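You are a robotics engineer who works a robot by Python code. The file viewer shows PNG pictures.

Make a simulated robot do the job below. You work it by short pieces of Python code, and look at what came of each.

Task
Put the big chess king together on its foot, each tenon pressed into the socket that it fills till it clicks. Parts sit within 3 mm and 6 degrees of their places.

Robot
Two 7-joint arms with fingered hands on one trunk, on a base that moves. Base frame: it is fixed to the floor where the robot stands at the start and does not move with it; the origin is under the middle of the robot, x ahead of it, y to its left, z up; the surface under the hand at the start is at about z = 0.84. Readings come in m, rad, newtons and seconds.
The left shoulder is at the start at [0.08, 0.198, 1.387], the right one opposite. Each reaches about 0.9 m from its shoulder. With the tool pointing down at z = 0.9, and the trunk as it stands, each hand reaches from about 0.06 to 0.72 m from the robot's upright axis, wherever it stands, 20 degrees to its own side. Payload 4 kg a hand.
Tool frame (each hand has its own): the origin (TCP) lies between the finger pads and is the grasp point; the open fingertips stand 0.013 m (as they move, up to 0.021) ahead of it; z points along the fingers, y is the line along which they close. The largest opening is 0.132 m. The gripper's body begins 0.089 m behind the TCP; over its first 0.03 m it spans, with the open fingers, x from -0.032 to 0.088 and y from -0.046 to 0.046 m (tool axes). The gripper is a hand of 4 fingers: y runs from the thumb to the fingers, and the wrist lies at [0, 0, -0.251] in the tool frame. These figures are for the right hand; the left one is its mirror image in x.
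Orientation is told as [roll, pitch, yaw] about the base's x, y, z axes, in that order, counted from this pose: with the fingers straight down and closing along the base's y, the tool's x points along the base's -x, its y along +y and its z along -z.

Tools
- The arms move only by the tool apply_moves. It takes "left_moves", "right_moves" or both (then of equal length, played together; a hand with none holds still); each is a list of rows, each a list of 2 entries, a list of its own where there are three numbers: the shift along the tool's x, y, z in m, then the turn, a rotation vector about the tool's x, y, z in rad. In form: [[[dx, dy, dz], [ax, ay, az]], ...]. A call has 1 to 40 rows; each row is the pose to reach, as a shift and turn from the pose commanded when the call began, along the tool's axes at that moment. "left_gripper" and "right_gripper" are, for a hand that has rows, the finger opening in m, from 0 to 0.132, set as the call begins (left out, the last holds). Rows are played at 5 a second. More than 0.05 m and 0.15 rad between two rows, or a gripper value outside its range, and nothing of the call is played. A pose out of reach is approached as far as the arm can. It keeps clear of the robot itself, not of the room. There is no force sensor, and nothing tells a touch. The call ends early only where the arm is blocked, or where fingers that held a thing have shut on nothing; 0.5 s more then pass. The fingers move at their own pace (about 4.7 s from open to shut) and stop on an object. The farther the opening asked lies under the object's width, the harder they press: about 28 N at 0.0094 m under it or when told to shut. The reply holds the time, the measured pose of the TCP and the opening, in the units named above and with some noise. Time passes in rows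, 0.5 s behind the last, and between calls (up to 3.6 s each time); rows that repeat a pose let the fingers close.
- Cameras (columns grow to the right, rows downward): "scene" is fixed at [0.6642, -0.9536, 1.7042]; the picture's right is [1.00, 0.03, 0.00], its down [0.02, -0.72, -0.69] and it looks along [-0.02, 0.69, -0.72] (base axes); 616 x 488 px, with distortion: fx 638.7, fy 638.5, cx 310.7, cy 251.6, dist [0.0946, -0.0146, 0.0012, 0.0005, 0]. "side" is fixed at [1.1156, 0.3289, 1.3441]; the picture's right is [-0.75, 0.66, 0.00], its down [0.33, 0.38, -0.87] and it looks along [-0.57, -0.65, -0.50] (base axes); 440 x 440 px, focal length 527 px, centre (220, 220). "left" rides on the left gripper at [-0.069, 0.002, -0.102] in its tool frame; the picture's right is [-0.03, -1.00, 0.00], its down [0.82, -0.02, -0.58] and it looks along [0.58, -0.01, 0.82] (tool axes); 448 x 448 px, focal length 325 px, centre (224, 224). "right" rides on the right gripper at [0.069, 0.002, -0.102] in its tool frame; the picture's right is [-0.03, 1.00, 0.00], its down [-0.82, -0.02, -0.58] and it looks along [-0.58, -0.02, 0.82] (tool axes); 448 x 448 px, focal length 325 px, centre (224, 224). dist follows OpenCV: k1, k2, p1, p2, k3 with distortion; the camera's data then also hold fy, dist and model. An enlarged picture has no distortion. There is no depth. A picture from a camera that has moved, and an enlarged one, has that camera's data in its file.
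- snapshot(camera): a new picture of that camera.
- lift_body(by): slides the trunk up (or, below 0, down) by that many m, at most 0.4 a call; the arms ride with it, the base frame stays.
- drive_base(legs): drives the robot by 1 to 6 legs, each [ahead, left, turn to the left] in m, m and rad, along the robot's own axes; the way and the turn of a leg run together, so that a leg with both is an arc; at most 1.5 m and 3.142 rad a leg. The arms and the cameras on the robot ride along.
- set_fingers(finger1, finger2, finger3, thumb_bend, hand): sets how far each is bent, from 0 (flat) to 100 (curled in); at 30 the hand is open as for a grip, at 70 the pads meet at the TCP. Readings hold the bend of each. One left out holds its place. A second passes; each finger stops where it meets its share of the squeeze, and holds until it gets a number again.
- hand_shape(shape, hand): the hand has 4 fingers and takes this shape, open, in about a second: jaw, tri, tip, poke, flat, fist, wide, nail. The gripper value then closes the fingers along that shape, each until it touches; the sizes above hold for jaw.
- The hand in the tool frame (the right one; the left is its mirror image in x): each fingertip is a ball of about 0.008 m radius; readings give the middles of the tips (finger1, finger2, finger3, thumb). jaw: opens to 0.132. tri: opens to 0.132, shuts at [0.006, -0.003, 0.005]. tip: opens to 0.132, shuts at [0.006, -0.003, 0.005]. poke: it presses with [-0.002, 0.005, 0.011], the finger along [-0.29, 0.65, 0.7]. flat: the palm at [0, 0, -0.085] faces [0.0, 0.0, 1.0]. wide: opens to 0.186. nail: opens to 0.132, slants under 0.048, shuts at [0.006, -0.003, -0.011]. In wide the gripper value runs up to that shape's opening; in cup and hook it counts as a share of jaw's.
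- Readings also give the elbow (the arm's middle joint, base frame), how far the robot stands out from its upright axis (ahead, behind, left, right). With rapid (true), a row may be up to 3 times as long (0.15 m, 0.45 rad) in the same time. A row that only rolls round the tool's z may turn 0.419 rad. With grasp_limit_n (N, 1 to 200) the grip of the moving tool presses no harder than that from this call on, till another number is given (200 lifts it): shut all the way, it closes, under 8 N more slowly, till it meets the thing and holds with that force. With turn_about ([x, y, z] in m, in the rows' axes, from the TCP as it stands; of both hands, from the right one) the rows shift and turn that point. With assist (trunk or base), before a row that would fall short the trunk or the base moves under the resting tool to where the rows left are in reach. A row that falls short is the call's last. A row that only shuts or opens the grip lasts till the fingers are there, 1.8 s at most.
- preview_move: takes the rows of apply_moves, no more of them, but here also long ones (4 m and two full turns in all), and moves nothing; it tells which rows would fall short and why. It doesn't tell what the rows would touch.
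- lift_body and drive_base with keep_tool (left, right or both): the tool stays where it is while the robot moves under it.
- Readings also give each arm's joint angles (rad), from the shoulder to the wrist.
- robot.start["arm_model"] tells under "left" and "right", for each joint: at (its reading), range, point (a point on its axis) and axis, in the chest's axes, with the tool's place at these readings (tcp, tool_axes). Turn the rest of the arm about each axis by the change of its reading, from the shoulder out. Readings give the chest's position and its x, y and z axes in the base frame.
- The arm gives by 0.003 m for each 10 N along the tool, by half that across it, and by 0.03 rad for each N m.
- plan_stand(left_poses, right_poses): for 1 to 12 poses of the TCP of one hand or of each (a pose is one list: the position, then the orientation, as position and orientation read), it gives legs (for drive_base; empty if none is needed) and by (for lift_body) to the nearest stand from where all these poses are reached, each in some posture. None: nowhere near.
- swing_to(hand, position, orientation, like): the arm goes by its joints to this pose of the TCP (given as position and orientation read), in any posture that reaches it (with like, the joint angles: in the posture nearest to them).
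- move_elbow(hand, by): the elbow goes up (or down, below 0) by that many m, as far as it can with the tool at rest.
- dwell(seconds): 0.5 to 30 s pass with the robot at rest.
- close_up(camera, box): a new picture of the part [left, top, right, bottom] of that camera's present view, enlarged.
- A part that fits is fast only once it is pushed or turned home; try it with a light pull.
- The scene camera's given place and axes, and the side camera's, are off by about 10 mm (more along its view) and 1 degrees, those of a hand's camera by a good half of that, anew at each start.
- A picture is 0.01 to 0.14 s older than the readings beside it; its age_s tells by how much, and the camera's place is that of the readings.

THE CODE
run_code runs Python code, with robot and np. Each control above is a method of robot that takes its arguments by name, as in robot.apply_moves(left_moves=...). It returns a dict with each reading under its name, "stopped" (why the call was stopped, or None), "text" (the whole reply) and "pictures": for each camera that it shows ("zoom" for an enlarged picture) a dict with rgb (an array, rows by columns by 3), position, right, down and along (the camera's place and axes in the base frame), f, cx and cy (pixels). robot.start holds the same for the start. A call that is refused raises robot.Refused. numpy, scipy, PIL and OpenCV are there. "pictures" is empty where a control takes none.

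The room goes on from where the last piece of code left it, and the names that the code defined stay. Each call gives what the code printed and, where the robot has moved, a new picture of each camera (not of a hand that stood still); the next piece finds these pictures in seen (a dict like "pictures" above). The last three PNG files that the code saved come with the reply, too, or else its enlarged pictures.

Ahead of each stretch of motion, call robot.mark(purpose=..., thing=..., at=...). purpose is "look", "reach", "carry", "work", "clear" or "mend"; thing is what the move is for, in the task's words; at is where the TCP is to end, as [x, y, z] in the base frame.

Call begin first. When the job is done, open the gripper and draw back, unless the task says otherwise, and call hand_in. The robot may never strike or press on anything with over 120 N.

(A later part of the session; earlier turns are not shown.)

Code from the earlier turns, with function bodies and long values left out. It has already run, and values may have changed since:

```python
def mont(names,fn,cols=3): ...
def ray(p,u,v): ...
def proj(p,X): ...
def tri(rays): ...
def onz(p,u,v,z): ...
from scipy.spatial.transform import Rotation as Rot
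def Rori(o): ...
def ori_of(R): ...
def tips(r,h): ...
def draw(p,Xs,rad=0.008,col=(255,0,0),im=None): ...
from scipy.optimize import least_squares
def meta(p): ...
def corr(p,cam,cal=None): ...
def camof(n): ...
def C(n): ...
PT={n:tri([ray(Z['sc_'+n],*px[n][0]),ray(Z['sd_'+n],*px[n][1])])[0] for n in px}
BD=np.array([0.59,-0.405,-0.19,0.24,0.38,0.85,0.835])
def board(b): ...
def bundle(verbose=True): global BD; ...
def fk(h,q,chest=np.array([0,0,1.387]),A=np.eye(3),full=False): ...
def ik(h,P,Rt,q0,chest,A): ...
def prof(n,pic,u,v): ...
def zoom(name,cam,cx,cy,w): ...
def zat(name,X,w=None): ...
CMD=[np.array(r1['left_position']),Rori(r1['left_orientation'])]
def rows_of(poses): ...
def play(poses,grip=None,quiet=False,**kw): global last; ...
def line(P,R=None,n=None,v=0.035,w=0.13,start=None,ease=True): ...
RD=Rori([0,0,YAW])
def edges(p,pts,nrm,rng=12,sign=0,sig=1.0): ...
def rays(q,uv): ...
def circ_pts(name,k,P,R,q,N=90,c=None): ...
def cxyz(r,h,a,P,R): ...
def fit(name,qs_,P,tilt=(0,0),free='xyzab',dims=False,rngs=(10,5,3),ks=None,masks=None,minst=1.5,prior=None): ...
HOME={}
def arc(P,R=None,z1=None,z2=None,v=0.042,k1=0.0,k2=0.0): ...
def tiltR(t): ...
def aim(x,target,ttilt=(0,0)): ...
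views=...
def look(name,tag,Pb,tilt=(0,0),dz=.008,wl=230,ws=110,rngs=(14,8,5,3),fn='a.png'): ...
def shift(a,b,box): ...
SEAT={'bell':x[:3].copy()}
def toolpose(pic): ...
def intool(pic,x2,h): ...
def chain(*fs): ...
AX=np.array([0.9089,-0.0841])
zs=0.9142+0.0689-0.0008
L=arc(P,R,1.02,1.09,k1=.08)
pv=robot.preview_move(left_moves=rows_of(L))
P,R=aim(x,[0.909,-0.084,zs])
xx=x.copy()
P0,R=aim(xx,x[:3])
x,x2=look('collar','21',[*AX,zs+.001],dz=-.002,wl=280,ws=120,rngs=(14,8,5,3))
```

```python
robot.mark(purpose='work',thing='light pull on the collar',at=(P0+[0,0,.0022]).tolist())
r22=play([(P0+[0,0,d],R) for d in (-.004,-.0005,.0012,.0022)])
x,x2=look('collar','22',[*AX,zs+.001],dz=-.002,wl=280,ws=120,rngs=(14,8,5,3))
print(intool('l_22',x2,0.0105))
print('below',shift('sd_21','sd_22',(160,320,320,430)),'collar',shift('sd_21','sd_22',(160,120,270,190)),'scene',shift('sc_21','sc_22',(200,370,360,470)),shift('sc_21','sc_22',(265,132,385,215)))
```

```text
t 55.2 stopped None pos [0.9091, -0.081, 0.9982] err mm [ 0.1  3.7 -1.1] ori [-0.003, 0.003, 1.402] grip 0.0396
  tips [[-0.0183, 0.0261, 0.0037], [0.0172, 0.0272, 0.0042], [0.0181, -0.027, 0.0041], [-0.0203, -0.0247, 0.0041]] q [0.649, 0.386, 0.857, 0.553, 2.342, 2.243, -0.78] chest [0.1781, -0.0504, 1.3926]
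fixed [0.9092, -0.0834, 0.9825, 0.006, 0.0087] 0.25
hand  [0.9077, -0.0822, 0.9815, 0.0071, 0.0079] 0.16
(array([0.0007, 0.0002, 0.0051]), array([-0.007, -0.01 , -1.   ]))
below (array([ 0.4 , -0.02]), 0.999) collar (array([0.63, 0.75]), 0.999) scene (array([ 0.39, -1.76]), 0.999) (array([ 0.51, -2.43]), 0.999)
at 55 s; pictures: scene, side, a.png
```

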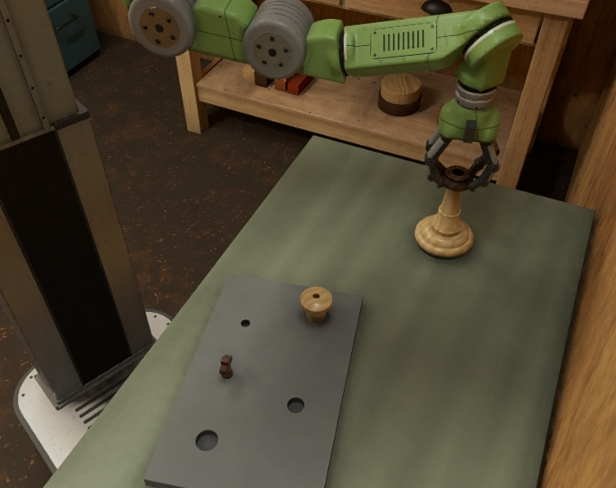

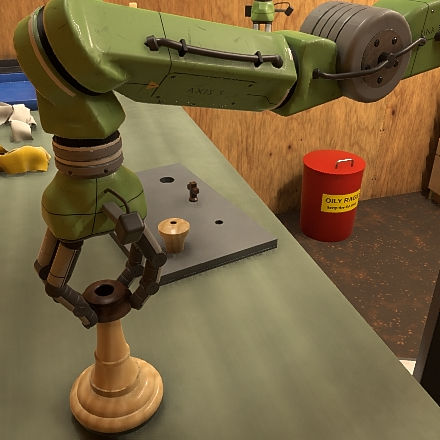

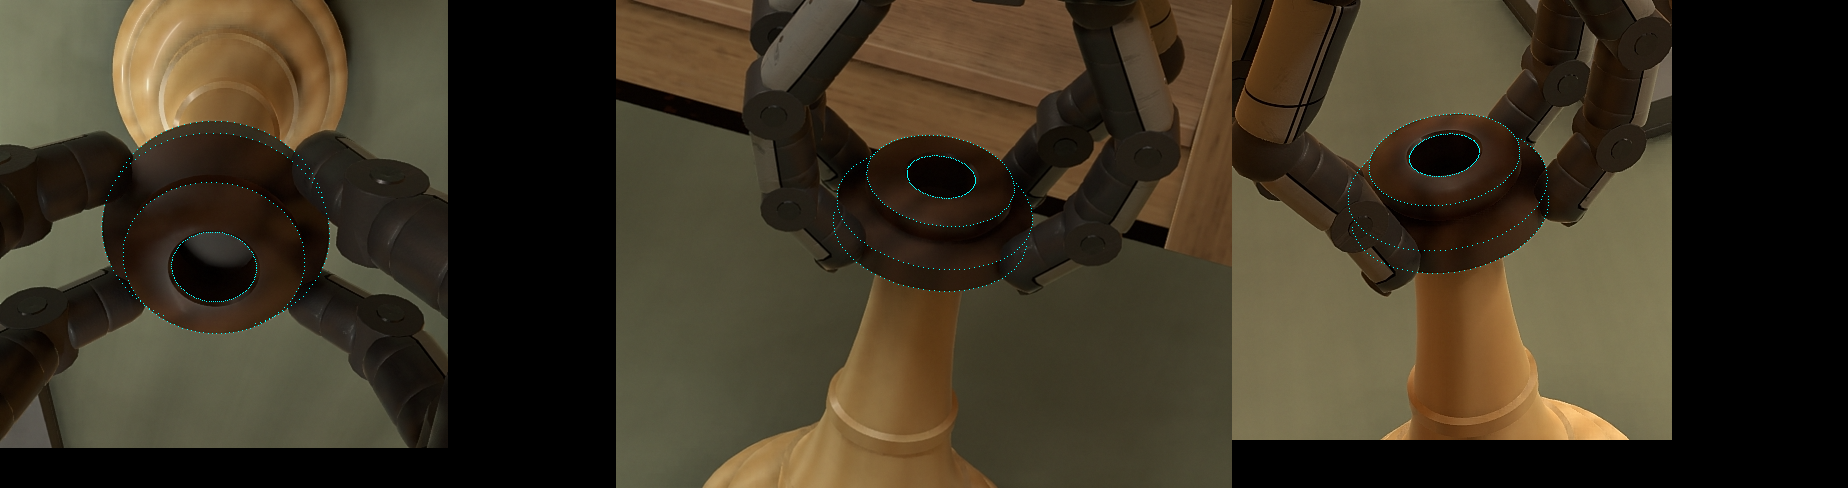

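```python
Pn=P0-[0,0,.0005]
La=[(Pn,R)]*3+[(Pn+[0,0,d],R) for d in (.003,.012,.026)]
g=np.r_[HOME['crown'][:2],BD[5]+0.0415+0.005]-np.array([-0.0008,0.0022,0.0015])
robot.mark(purpose='clear',thing='collar on the king',at=La[-1][0].tolist())
play(La,grip=0.062,quiet=True)
robot.mark(purpose='reach',thing='crown of the chess king',at=g.tolist())
Lb=chain(lambda:arc(np.r_[g[:2],0.94],RD,1.075,1.02)[:-2],lambda:[(np.r_[g[:2],z],RD) for z in (0.942,0.927,0.915,0.907,g[2])])
print(np.round([l[0] for l in Lb],3).tolist())
pv=robot.preview_move(left_moves=rows_of(Lb));print(pv['text'])
if pv['text'].startswith('every'):
    r23=play(Lb)
    x,x2=look('crown','23',HOME['crown'],dz=.03,wl=260,ws=74)
    print(intool('l_23',x2,0.0415))
    zat('sc_23b',np.r_[AX,zs-.02]);zat('sd_23b',np.r_[AX,zs-.015],110)
    qq=[C('sc_23b'),C('sd_23b')]
    xb,c,ims,m=fit('collar',qq,np.r_[AX,zs],rngs=(8,5,3));print(xb.round(4).tolist(),m);mont(ims,'b.png',2)
    print(fit('shaft',qq,np.r_[AX,.9142],rngs=(5,3),free='xyz',ks=[[0,1],[0,1]])[0].round(4))
```

```text
t 56.9 stopped None pos [0.9086, -0.0801, 1.0237] err mm [-0.4  4.6  1.1] ori [-0.004, 0.003, 1.402] grip 0.0631
[[0.902, -0.091, 1.035], [0.879, -0.11, 1.043], [0.847, -0.136, 1.042], [0.816, -0.162, 1.037], [0.784, -0.188, 1.029], [0.754, -0.214, 1.018], [0.724, -0.239, 1.004], [0.696, -0.262, 0.985], [0.678, -0.277, 0.965], [0.67, -0.283, 0.942], [0.67, -0.283, 0.927], [0.67, -0.283, 0.915], [0.67, -0.283, 0.907], [0.67, -0.283, 0.904]]
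every row is in reach
left fingertips at the last pose, as now bent (base frame): [[0.634, -0.256, 0.9], [0.628, -0.292, 0.9], [0.706, -0.305, 0.9], [0.711, -0.269, 0.9]]
t 60.0 stopped None pos [0.6695, -0.2812, 0.9047] err mm [-0.7  1.9  0.9] ori [-0.004, 0.003, 1.402] grip 0.063
  tips [[-0.0187, 0.039, 0.0058], [0.017, 0.0384, 0.005], [0.0185, -0.0393, 0.0045], [-0.0192, -0.039, 0.0058]] q [0.037, -0.147, 0.878, 1.061, 2.344, 2.234, -0.164] chest [0.177, -0.0522, 1.3931]
fixed [0.6694, -0.2809, 0.8588, 0.0018, 0.0003] 0.24
hand  [0.6681, -0.2813, 0.8583, 0.0041, 0.0032] 0.18
(array([-0.0001,  0.0006,  0.0066]), array([-0.002, -0.01 , -1.   ]))
[0.9094, -0.0843, 0.9822, 0.0032, 0.0008] 0.25370748560367873
[ 0.9093 -0.0842  0.9141  0.      0.    ]
at 60 s; pictures: scene, left, side, a.png, b.png
```

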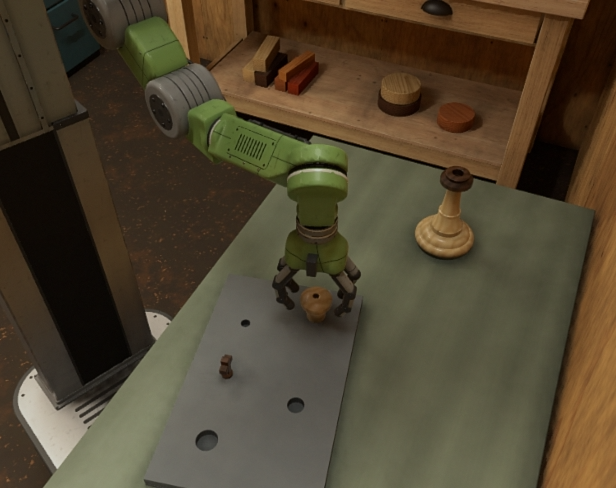

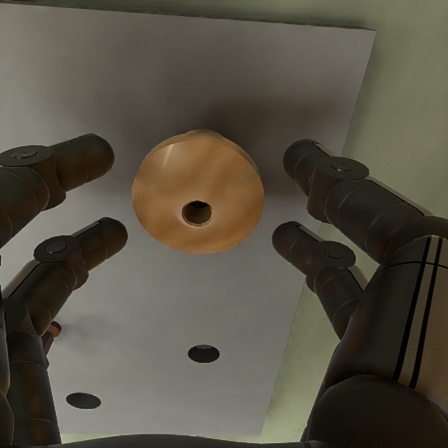

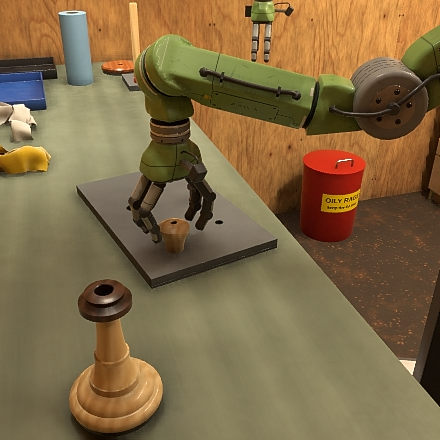

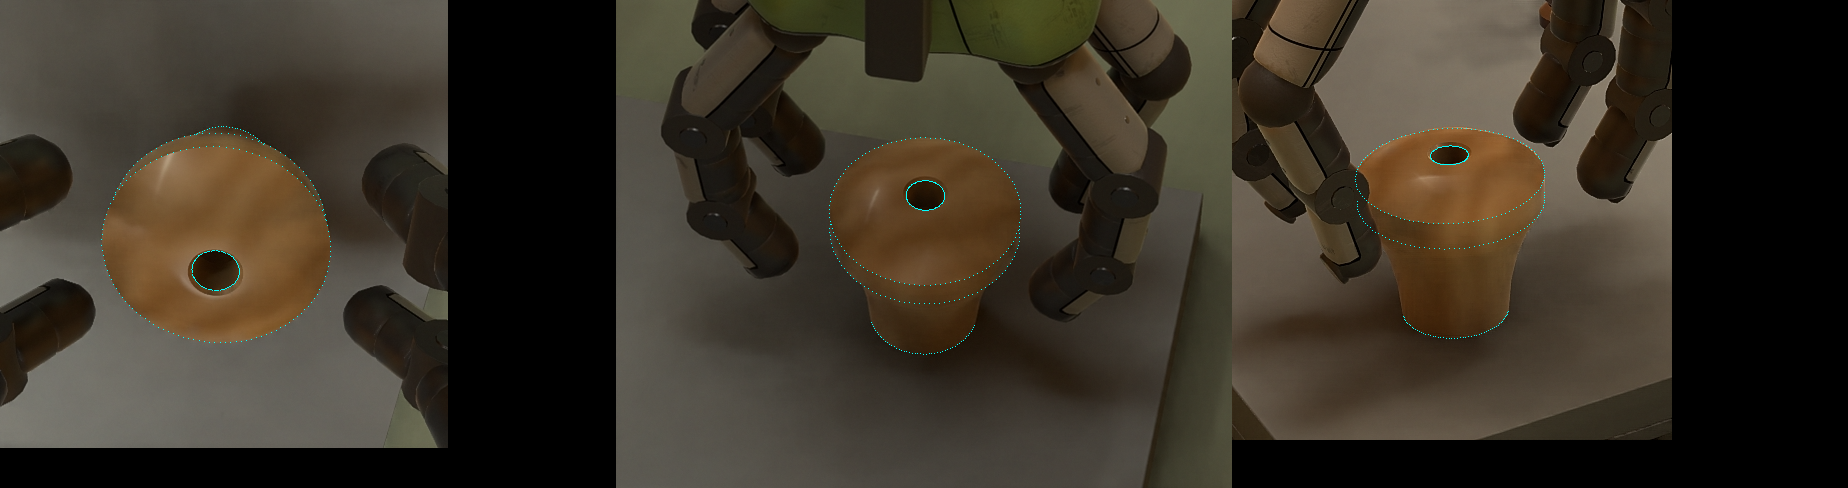

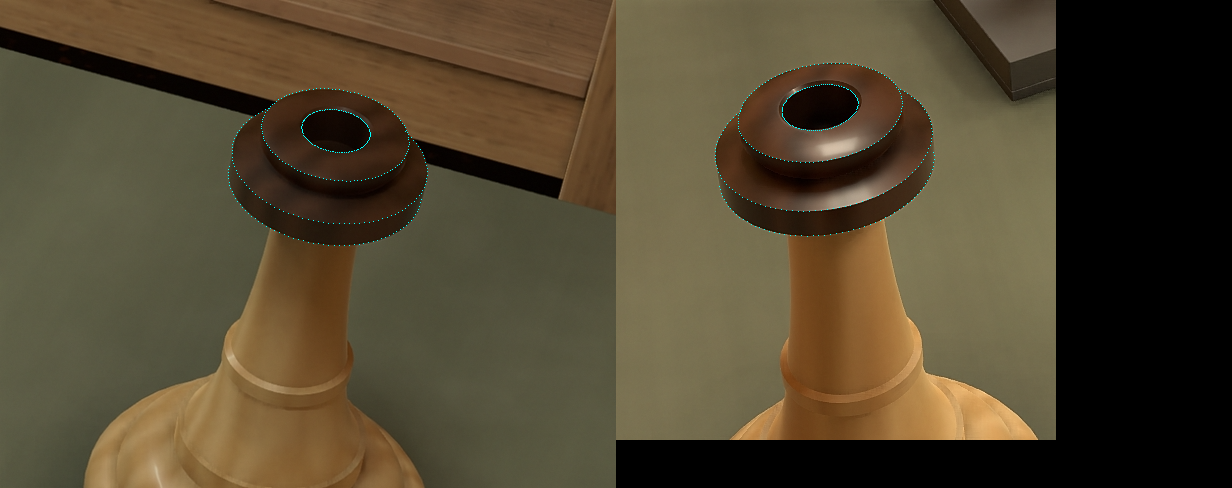

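```python
SEAT['collar']=xb.copy();AX=xb[:2].copy()
g=CMD[0]+RD@np.array([-0.0003,0.0005,0.0018])
r24=play([(g,RD)]*4,grip=0.025,grasp_limit_n=28)
if r24['left_grip_width']>0.03:
    robot.mark(purpose='carry',thing='crown of the chess king',at=[*AX,1.072])
    P0=CMD[0].copy()
    r25=play([(P0+[0,0,d],RD) for d in (.003,.009,.017,.032,.052,.063)])
    x,x2=look('crown','25',HOME['crown']+[0,0,.063],dz=.025,wl=260,ws=74)
    print(intool('l_25',x2,0.0415))
```

```text
t 61.3 stopped None pos [0.67, -0.281, 0.9032] err mm [0.2 1.7 1.2] ori [-0.004, 0.003, 1.402] grip 0.0358
  tips [[-0.0185, 0.0239, 0.0042], [0.0184, 0.0231, 0.0041], [0.0184, -0.0242, 0.004], [-0.0202, -0.0233, 0.0044]] q [0.037, -0.147, 0.871, 1.063, 2.347, 2.227, -0.159] chest [0.1771, -0.0523, 1.3931]
t 62.9 stopped None pos [0.6699, -0.2803, 0.9647] err mm [ 0.1  2.4 -0.3] ori [0.003, 0.002, 1.405] grip 0.0358
  tips [[-0.0185, 0.0239, 0.0042], [0.0177, 0.0243, 0.0037], [0.0184, -0.0242, 0.004], [-0.0189, -0.0239, 0.0044]] q [0.04, -0.202, 1.105, 0.998, 2.21, 2.436, -0.302] chest [0.1768, -0.0521, 1.393]
fixed [0.6693, -0.281, 0.9219, 0.0124, 0.0084] 0.22
hand  [0.6685, -0.2808, 0.9204, 0.0171, 0.007] 0.2
(array([0.0004, 0.0002, 0.0032]), array([-0.006, -0.015, -1.   ]))
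at 63 s; pictures: scene, left, side, a.png
```

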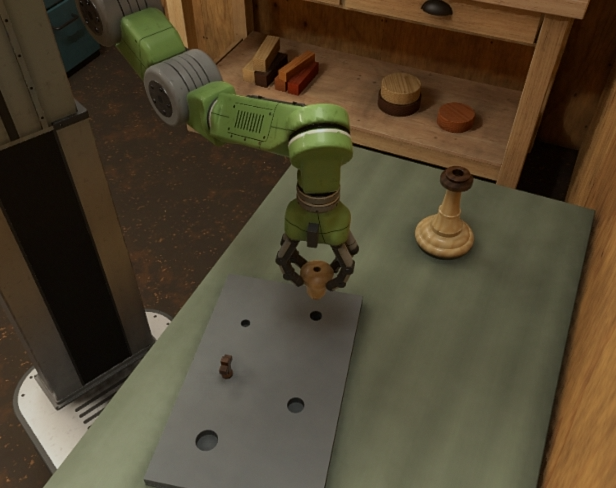

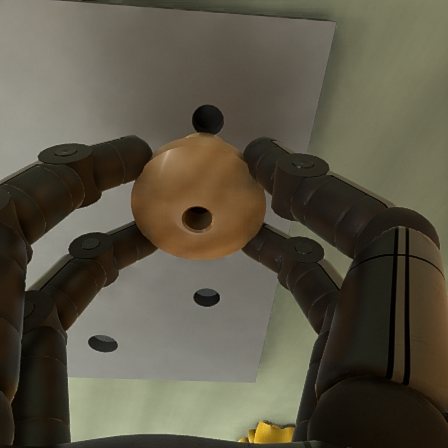

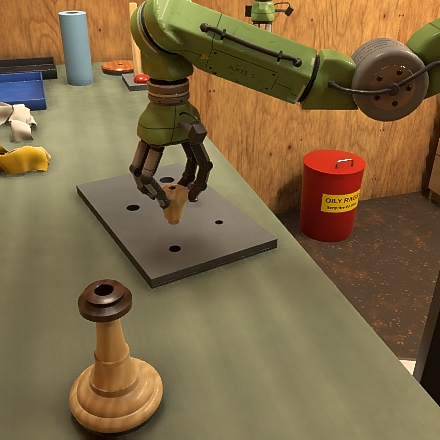

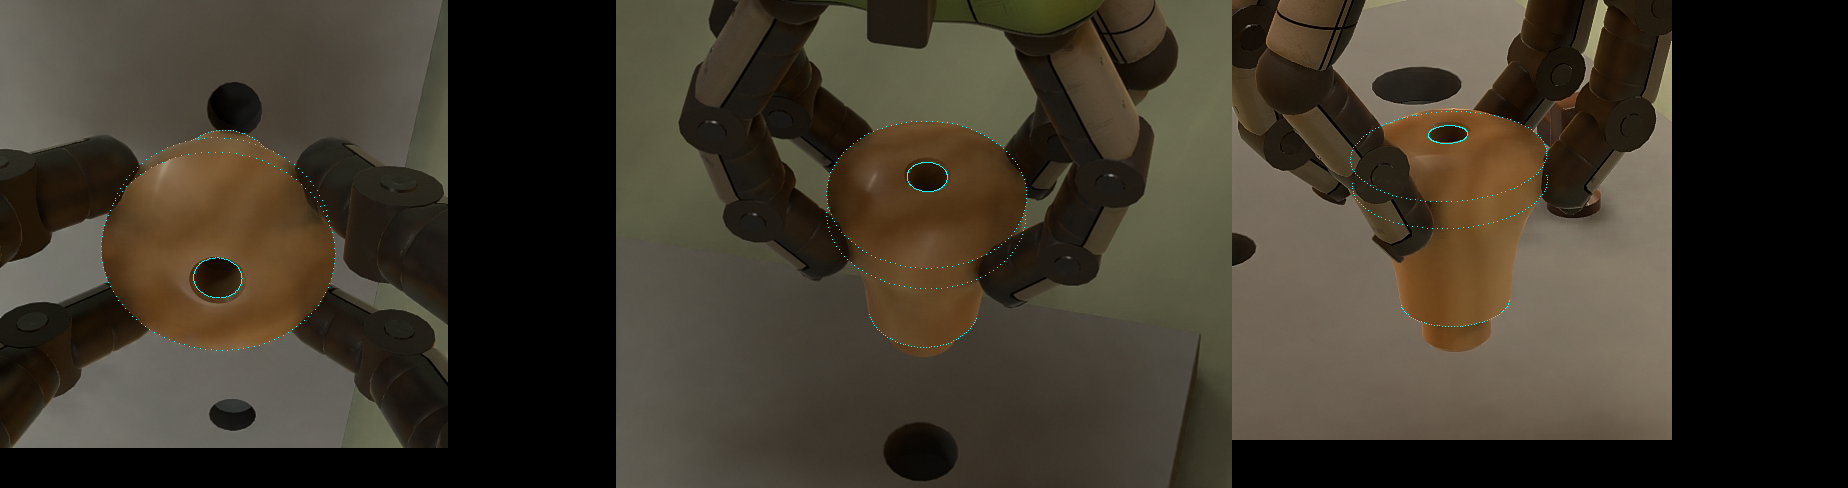

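```python
zs=0.9822+0.0238-0.0008
P,R=aim(x,[*AX,zs+.022])
L=arc(P,R,1.06,1.135,k1=.08)
print(np.round([l[0] for l in L],3).tolist())
pv=robot.preview_move(left_moves=rows_of(L));print(pv['text'])
if pv['text'].startswith('every'):
    r26=play(L)
    x,x2=look('crown','26',[*AX,zs+.021],dz=.015,wl=280,ws=120,rngs=(16,10,5,3))
    print(intool('l_26',x2,0.0415))
```

```text
[[0.674, -0.279, 0.979], [0.687, -0.268, 1.002], [0.71, -0.25, 1.026], [0.736, -0.229, 1.046], [0.762, -0.207, 1.062], [0.79, -0.184, 1.075], [0.818, -0.161, 1.085], [0.847, -0.137, 1.092], [0.877, -0.113, 1.094], [0.899, -0.095, 1.089], [0.908, -0.087, 1.078], [0.909, -0.086, 1.07]]
every row is in reach
left fingertips at the last pose, as now bent (base frame): [[0.888, -0.062, 1.067], [0.882, -0.097, 1.067], [0.93, -0.105, 1.067], [0.935, -0.069, 1.067]]
t 65.7 stopped None pos [0.9097, -0.0838, 1.0732] err mm [0.4 2.6 2.9] ori [-0.009, -0.006, 1.401] grip 0.036
  tips [[-0.0185, 0.0239, 0.0042], [0.0177, 0.0243, 0.0037], [0.0177, -0.0237, 0.0039], [-0.0198, -0.0227, 0.0038]] q [0.642, 0.412, 1.061, 0.426, 2.215, 2.416, -0.892] chest [0.1774, -0.05, 1.3931]
fixed [0.9095, -0.0842, 1.0276, -0.0055, -0.0023] 0.47
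hand  [0.9084, -0.0828, 1.0282, -0.0057, -0.0031] 0.19
(array([0.0003, 0.0005, 0.0028]), array([-0.001, -0.007, -1.   ]))
at 66 s; pictures: scene, left, side, a.png
```

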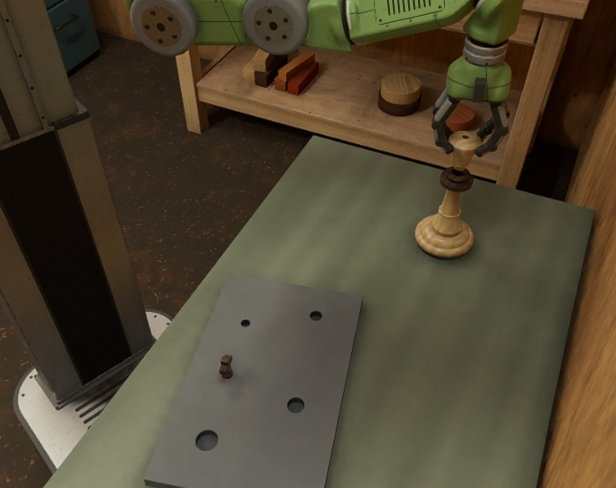

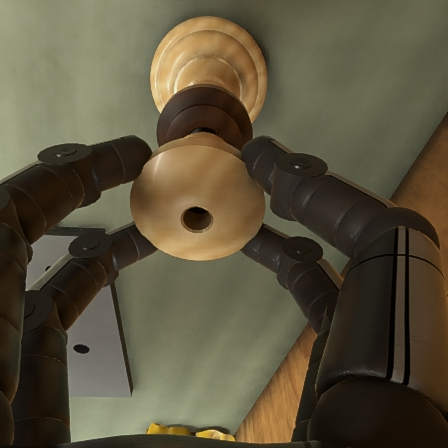

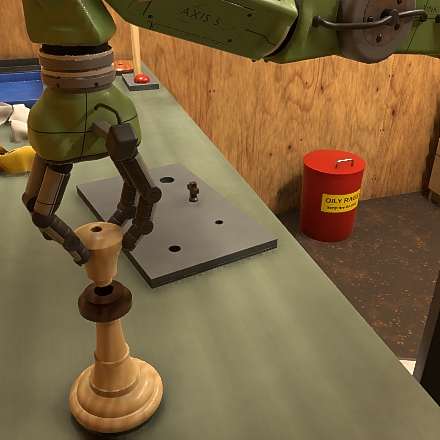

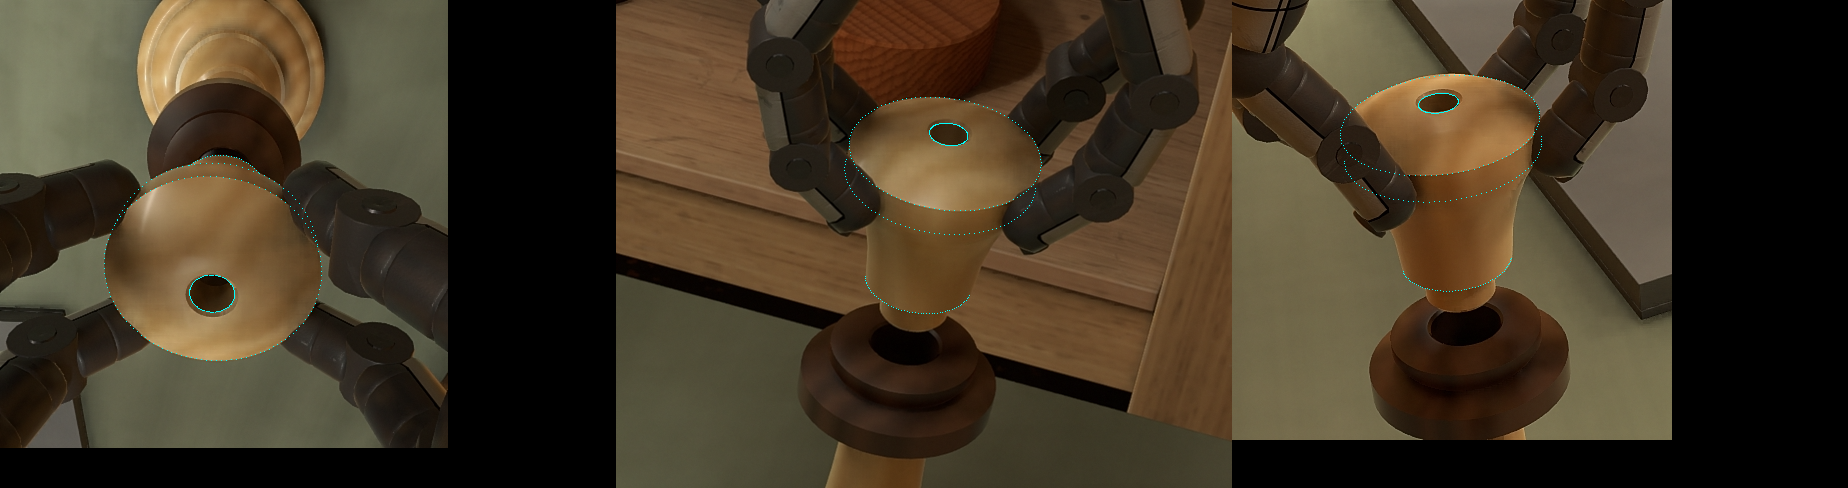

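```python
P,R=aim(x,[*AX,zs])
robot.mark(purpose='work',thing='tenon of the crown into the socket of the collar',at=P.tolist())
r27=play([(P+[0,0,d],R) for d in (.019,.015,.011,.008,.005,.0025,0)])
x,x2=look('crown','27',[*AX,zs+.001],dz=.012,wl=280,ws=120,rngs=(14,8,5,3))
print(intool('l_27',x2,0.0415))
```

```text
t 67.6 stopped None pos [0.9089, -0.0833, 1.0509] err mm [-0.5  3.   3. ] ori [-0.007, -0.007, 1.401] grip 0.036
  tips [[-0.0185, 0.0239, 0.0042], [0.0177, 0.0243, 0.0037], [0.0177, -0.0237, 0.0039], [-0.0187, -0.0224, 0.0033]] q [0.642, 0.403, 1.009, 0.456, 2.248, 2.368, -0.859] chest [0.1774, -0.0499, 1.3932]
fixed [0.9088, -0.0844, 1.0067, -0.0035, -0.0043] 0.46
hand  [0.9073, -0.0824, 1.0066, 0.0002, -0.0035] 0.18
(array([0.0004, 0.0006, 0.0027]), array([-0.003, -0.005, -1.   ]))
at 68 s; pictures: scene, left, side, a.png
```

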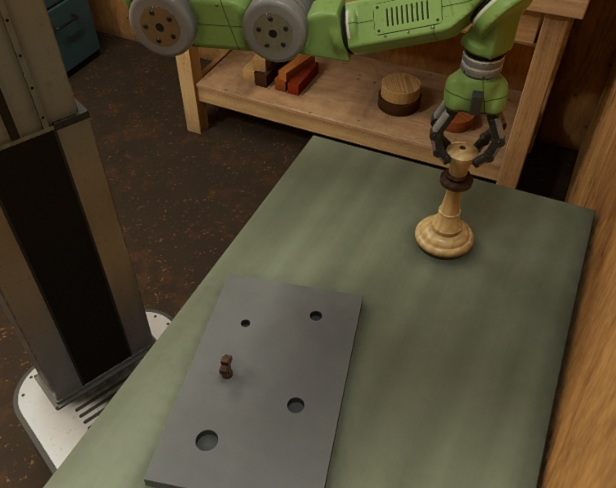

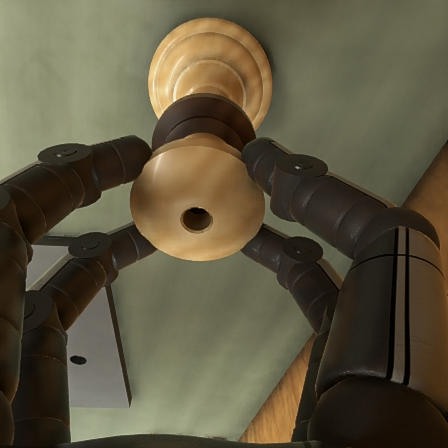

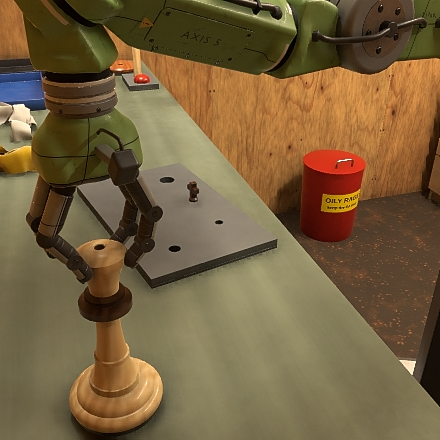

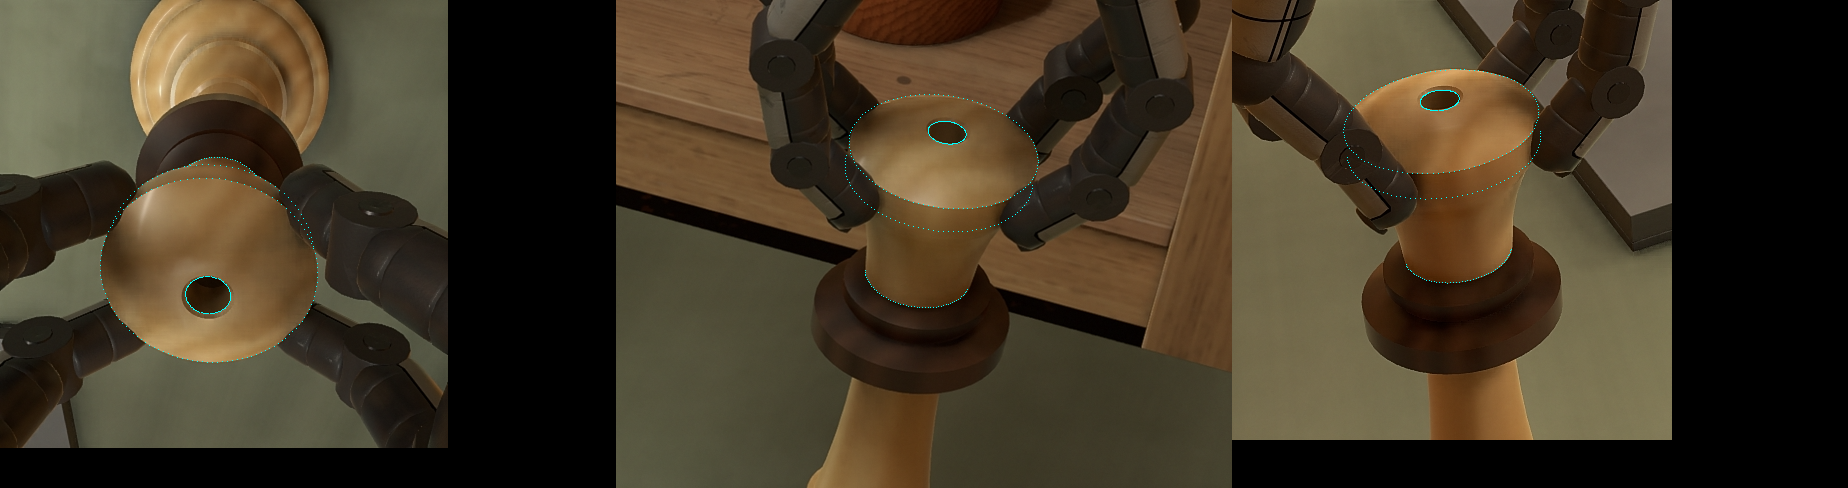

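```python
P0,R=CMD[0]+[0.0003,0,0],CMD[1]
r28=play([(P0-[0,0,d],R) for d in (.002,.004,.006,.0075)])
x,x2=look('crown','28',[*AX,zs+.001],dz=.012,wl=280,ws=120,rngs=(10,5,3))
print(intool('l_28',x2,0.0415))
```

```text
t 68.9 stopped None pos [0.9102, -0.0837, 1.0489] err mm [0.5 2.6 8.5] ori [-0.007, -0.009, 1.404] grip 0.0359
  tips [[-0.0185, 0.0239, 0.0042], [0.0177, 0.0243, 0.0037], [0.0177, -0.0237, 0.0039], [-0.0187, -0.0224, 0.0033]] q [0.641, 0.414, 0.986, 0.461, 2.258, 2.353, -0.846] chest [0.1752, -0.0501, 1.3939]
fixed [0.9094, -0.0847, 1.0055, 0.0025, -0.0047] 0.47
hand  [0.9087, -0.0842, 1.0047, 0.0019, -0.0011] 0.18
(array([0.0004, 0.0006, 0.0023]), array([-0.006, -0.014, -1.   ]))
at 69 s; pictures: scene, side, a.png
```

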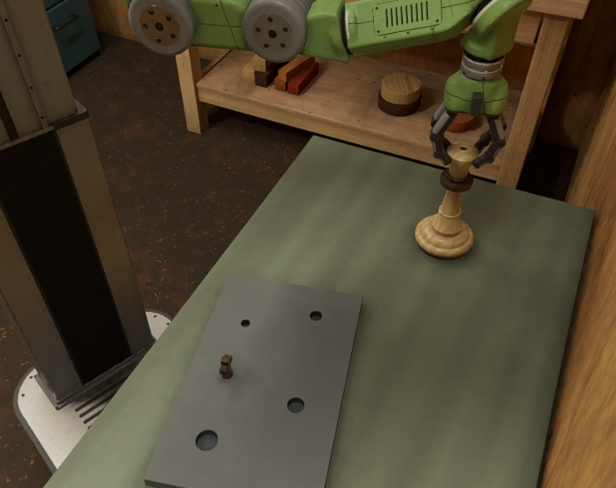

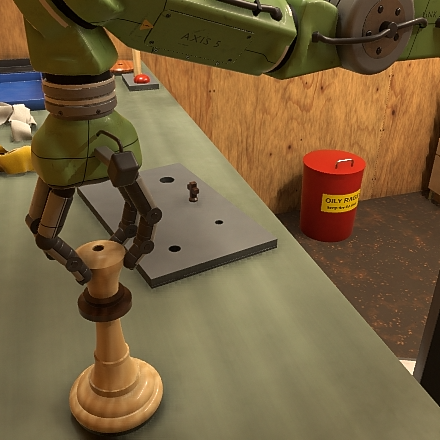

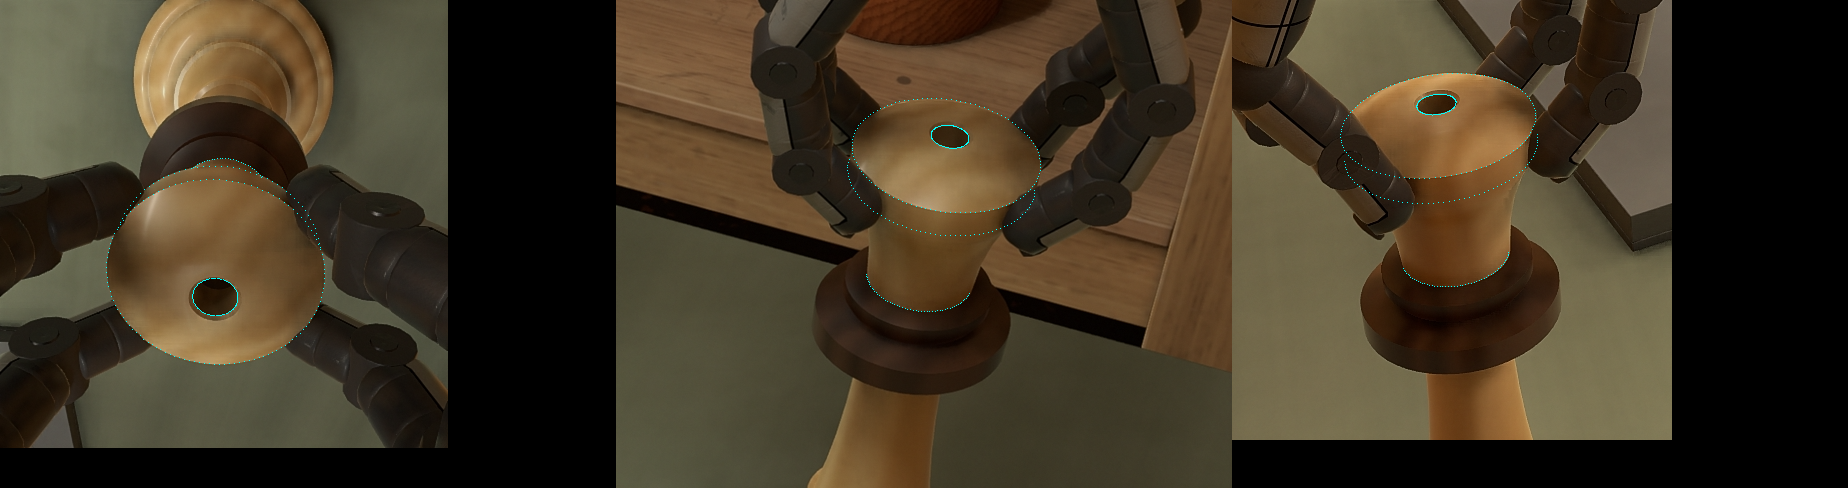

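```python
robot.mark(purpose='work',thing='light pull on the crown',at=(P0+[0,0,.0022]).tolist())
r29=play([(P0+[0,0,d],R) for d in (-.004,-.0005,.0012,.0022)])
x,x2=look('crown','29',[*AX,zs+.001],dz=.012,wl=280,ws=120,rngs=(10,5,3))
print(intool('l_29',x2,0.0415))
print('collar',shift('sd_28','sd_29',(120,300,340,430)),'crown',shift('sd_28','sd_29',(170,80,290,190)),'scene',shift('sc_28','sc_29',(230,330,370,470)),shift('sc_28','sc_29',(270,105,400,225)))
```

```text
t 70.2 stopped None pos [0.9113, -0.0846, 1.0489] err mm [ 1.6  1.7 -1.2] ori [0.0, -0.008, 1.402] grip 0.0359
  tips [[-0.0185, 0.0239, 0.0042], [0.0177, 0.0243, 0.0037], [0.0177, -0.0237, 0.0039], [-0.0187, -0.0224, 0.0033]] q [0.642, 0.408, 1.004, 0.454, 2.248, 2.37, -0.859] chest [0.1794, -0.0506, 1.3931]
fixed [0.9096, -0.0846, 1.0056, 0.0042, -0.0031] 0.49
hand  [0.9092, -0.083, 1.0058, 0.0056, -0.0025] 0.15
(array([0.0004, 0.0006, 0.0029]), array([-0.005, -0.009, -1.   ]))
collar (array([-0.01,  0.29]), 1.0) crown (array([-0.23,  0.39]), 0.998) scene (array([ 0.29, -0.39]), 1.0) (array([ 0.54, -0.71]), 0.999)
at 70 s; pictures: scene, side, a.png
```

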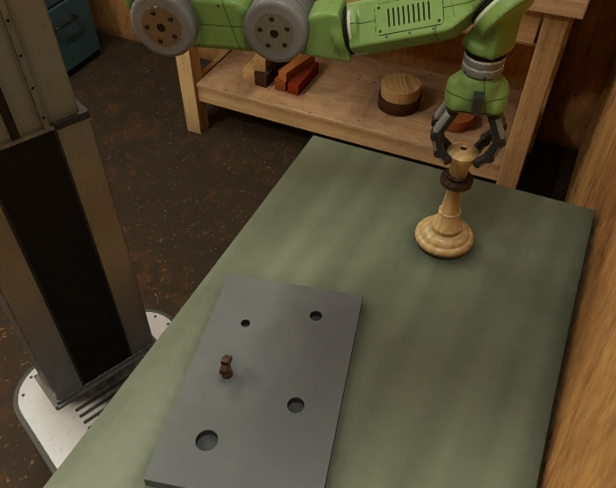

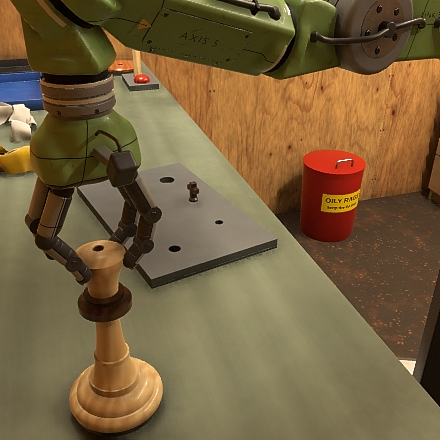

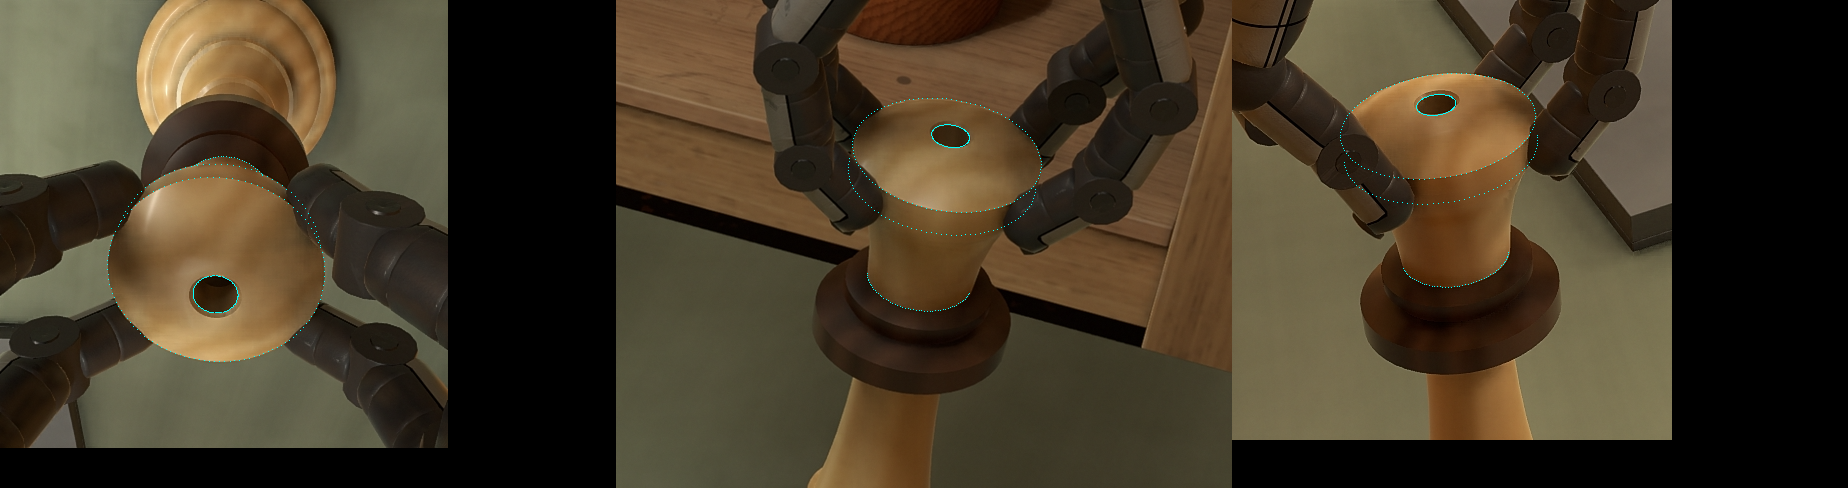

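```python
CR=dict(a=.0055,L=.015,h1=.019,h2=.030,H=.0394,rb=.0088,hb=.0037,rt=.0047,ht=-.0105)
def cross_pts(D,tenon=True):
    b=.0003;a=D['a']-b;L=D['L']-b;h1=D['h1']+b;h2=D['h2']-b;H=D['H']-b;P=[];T=[]
    def seg(p,q,n):
        p,q=np.array(p),np.array(q)
        for s in np.linspace(.15,.85,n):P.append(p+(q-p)*s);T.append((q-p)/np.linalg.norm(q-p))
    for s in(-1,1):
        seg((-a,s*a,H),(a,s*a,H),6);seg((s*a,-a,H),(s*a,a,H),6)
        for h in(h1,h2):seg((s*L,-a,h),(s*L,a,h),6)
        for t in(-1,1):
            seg((s*a,t*a,h2),(s*a,t*a,H),5);seg((s*a,t*a,.009),(s*a,t*a,h1),5);seg((s*L,t*a,h1),(s*L,t*a,h2),5)
            for h in(h1,h2):seg((s*a,t*a,h),(s*L,t*a,h),5)
    for r,h in [(D['rb'],.0008),(D['rb'],D['hb'])]+([(D['rt']-.0002,D['ht'])] if tenon else []):
        for t in np.linspace(0,2*np.pi,36,endpoint=False):P.append([r*np.cos(t),r*np.sin(t),h]);T.append([-np.sin(t),np.cos(t),0])
    return np.array(P),np.array(T)
def cross_in(Y,D):
    e=.0006;x,y,z=np.abs(Y[:,0]),np.abs(Y[:,1]),Y[:,2];r=np.hypot(x,y)
    return ((x<D['a']-e)&(y<D['a']-e)&(z>.004)&(z<D['H']-e))|((x<D['L']-e)&(y<D['a']-e)&(z>D['h1']+e)&(z<D['h2']-e))|((r<D['rb']-e)&(z>.001)&(z<D['hb']))|((r<D['rt']-e)&(z>D['ht'])&(z<.002))
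def crossR(x): return tiltR(x[3:5])@Rot.from_euler('z',x[5]).as_matrix()
def fitcross(qs_,x,free='xyzabw',dims=(),rngs=(8,5,3),tenon=True,occ=None,minst=1.2):
    x=np.array(x,float);D=dict(CR);fi=[i for i,k in enumerate('xyzabw') if k in free]
    def vis(q,x):
        P,T=cross_pts(D,tenon);R=crossR(x);d=R.T@(q['position']-x[:3])-P;d/=np.linalg.norm(d,axis=1)[:,None];v=np.ones(len(P),bool)
        for t in np.arange(.001,.06,.0005):v&=~cross_in(P+t*d,D)
        if occ is not None:
            for c,rr in occ:
                w=R.T@(c-x[:3])-P;t=(w*d).sum(1);v&=~((np.linalg.norm(w-np.maximum(t,0)[:,None]*d,axis=1)<rr))
        return np.where(v)[0]
    m=0
    for rng in rngs:
        E=[];P,T=cross_pts(D,tenon);R=crossR(x)
        for q in qs_:
            i=vis(q,x);u=proj(q,x[:3]+P[i]@R.T);t=proj(q,x[:3]+(P[i]+1e-4*T[i])@R.T)-u
            nr=np.stack([t[:,1],-t[:,0]],1);nr/=np.linalg.norm(nr,axis=1)[:,None]
            e,st=edges(q,u,nr,rng);ok=st>minst;E.append((q,i[ok],e[ok],nr[ok]))
        def un(y):
            z=x.copy();z[fi]=y[:len(fi)];d=dict(D);d.update(zip(dims,y[len(fi):]));return z,d
        def f(y):
            z,d=un(y);Pp=cross_pts(d,tenon)[0] if dims else P;R=crossR(z)
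            return np.concatenate([((proj(q,z[:3]+Pp[i]@R.T)-e)*nr).sum(1) for q,i,e,nr in E])
        s=least_squares(f,np.r_[x[fi],[D[k] for k in dims]],loss='cauchy',f_scale=max(1,rng/5),x_scale=.001);x,D=un(s.x);m=np.median(np.abs(s.fun))
    ims=[];P,T=cross_pts(D,tenon)
    for q in qs_:
        im=(255*(q['rgb']/255.)**.65).astype(np.uint8)
        for u in proj(q,x[:3]+P[vis(q,x)]@crossR(x).T):
            if 0<=u[0]<im.shape[1]-1 and 0<=u[1]<im.shape[0]-1: im[int(round(u[1])),int(round(u[0]))]=(0,255,255)
        ims.append(im)
    return x,D,ims,float(m)
xc,D,ims,m=fitcross([C('sc_cross'),C('sd_cross')],[*PT['cross'][:2],BD[5],0,0,1.40],free='xyw',dims=('a','L','h1','h2','H','rb','hb'),rngs=(4,3,3),tenon=False)
print(xc.round(4),{k:round(float(v),4) for k,v in D.items()},m);CR.update(D);HOME['cross']=xc
mont(ims,'c.png',2)
RC=Rori([0,0,xc[5]]) if abs(xc[5]-1.4)<.08 else RD
Pn=P0-[0,0,.0005]
La=[(Pn,R)]*3+[(Pn+[0,0,d],R) for d in (.003,.012,.026)]
g=np.r_[xc[:2],BD[5]+0.0245]-RC@np.array([0.018,0,0.0045])-np.array([-0.0008,0.0022,0.002])
robot.mark(purpose='clear',thing='crown on the king',at=La[-1][0].tolist())
play(La,grip=0.054,quiet=True)
robot.mark(purpose='reach',thing='cross of the chess king',at=g.tolist())
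Lb=chain(lambda:arc(np.r_[g[:2],0.925],RC,1.12,1.01)[:-2],lambda:[(np.r_[g[:2],z],RC) for z in (0.927,0.91,0.897,0.889,g[2])])
print(np.round([l[0] for l in Lb],3).tolist())
pv=robot.preview_move(left_moves=rows_of(Lb));print(pv['text'])
if pv['text'].startswith('every'):
    r30=play(Lb,grip=0.032)
    q=views('30',xc[:3]+[0,0,.02],170,74)
    x2,_,ims2,m=fitcross(q[:1],xc,free='xyzw',rngs=(16,10,5,3),tenon=False);print(x2.round(4),m,intool('l_30',x2[:5],.0245))
    x,_,ims,m=fitcross(q[1:],xc,rngs=(),tenon=False)
    mont(ims2+ims,'a.png')
    zat('sc_30b',np.r_[AX,zs+.005]);zat('sd_30b',np.r_[AX,zs+.01],110)
    qq=[C('sc_30b'),C('sd_30b')]
    xb,c,ims,m=fit('crown',qq,np.r_[AX,zs],rngs=(8,5,3));print(xb.round(4).tolist(),m);mont(ims,'b.png',2)
```

```text
[ 0.5336 -0.3955  0.8588  0.      0.      1.3687] {'a': 0.0056, 'L': 0.0153, 'h1': 0.0207, 'h2': 0.0307, 'H': 0.0397, 'rb': 0.0088, 'hb': 0.0048, 'rt': 0.0047, 'ht': -0.0105} 0.27255360560262853
t 71.8 stopped None pos [0.9096, -0.0851, 1.0748] err mm [-0.1  1.2  1.4] ori [-0.003, -0.008, 1.403] grip 0.0545
[[0.9, -0.094, 1.083], [0.876, -0.113, 1.084], [0.843, -0.139, 1.081], [0.811, -0.164, 1.074], [0.779, -0.189, 1.066], [0.748, -0.214, 1.056], [0.716, -0.239, 1.046], [0.685, -0.264, 1.034], [0.654, -0.288, 1.021], [0.624, -0.312, 1.006], [0.594, -0.336, 0.989], [0.566, -0.358, 0.969], [0.547, -0.373, 0.949], [0.538, -0.38, 0.927], [0.538, -0.38, 0.91], [0.538, -0.38, 0.897], [0.538, -0.38, 0.889], [0.538, -0.38, 0.886]]
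every row is in reach
left fingertips at the last pose, as now bent (base frame): [[0.507, -0.353, 0.882], [0.5, -0.388, 0.882], [0.568, -0.402, 0.882], [0.575, -0.366, 0.882]]
t 75.7 stopped None pos [0.5375, -0.3776, 0.8878] err mm [-0.5  2.5  2. ] ori [-0.005, -0.001, 1.369] grip 0.0312
  tips [[-0.0176, 0.0241, 0.0061], [0.0186, 0.0231, 0.0047], [0.0183, -0.0228, 0.005], [-0.0185, -0.0234, 0.0057]] q [-0.349, -0.079, 0.789, 1.035, 2.382, 2.168, 0.232] chest [0.1758, -0.0511, 1.393]
[ 0.5337 -0.3932  0.8636  0.      0.      1.378 ] 0.7048382828836681 (array([0.0154, 0.0002, 0.    ]), array([-0.   , -0.004, -1.   ]))
[0.9094, -0.0844, 1.0055, 0.0016, 0.0005] 0.30282732441238724
at 76 s; pictures: scene, left, side, c.png, a.png, b.png
```

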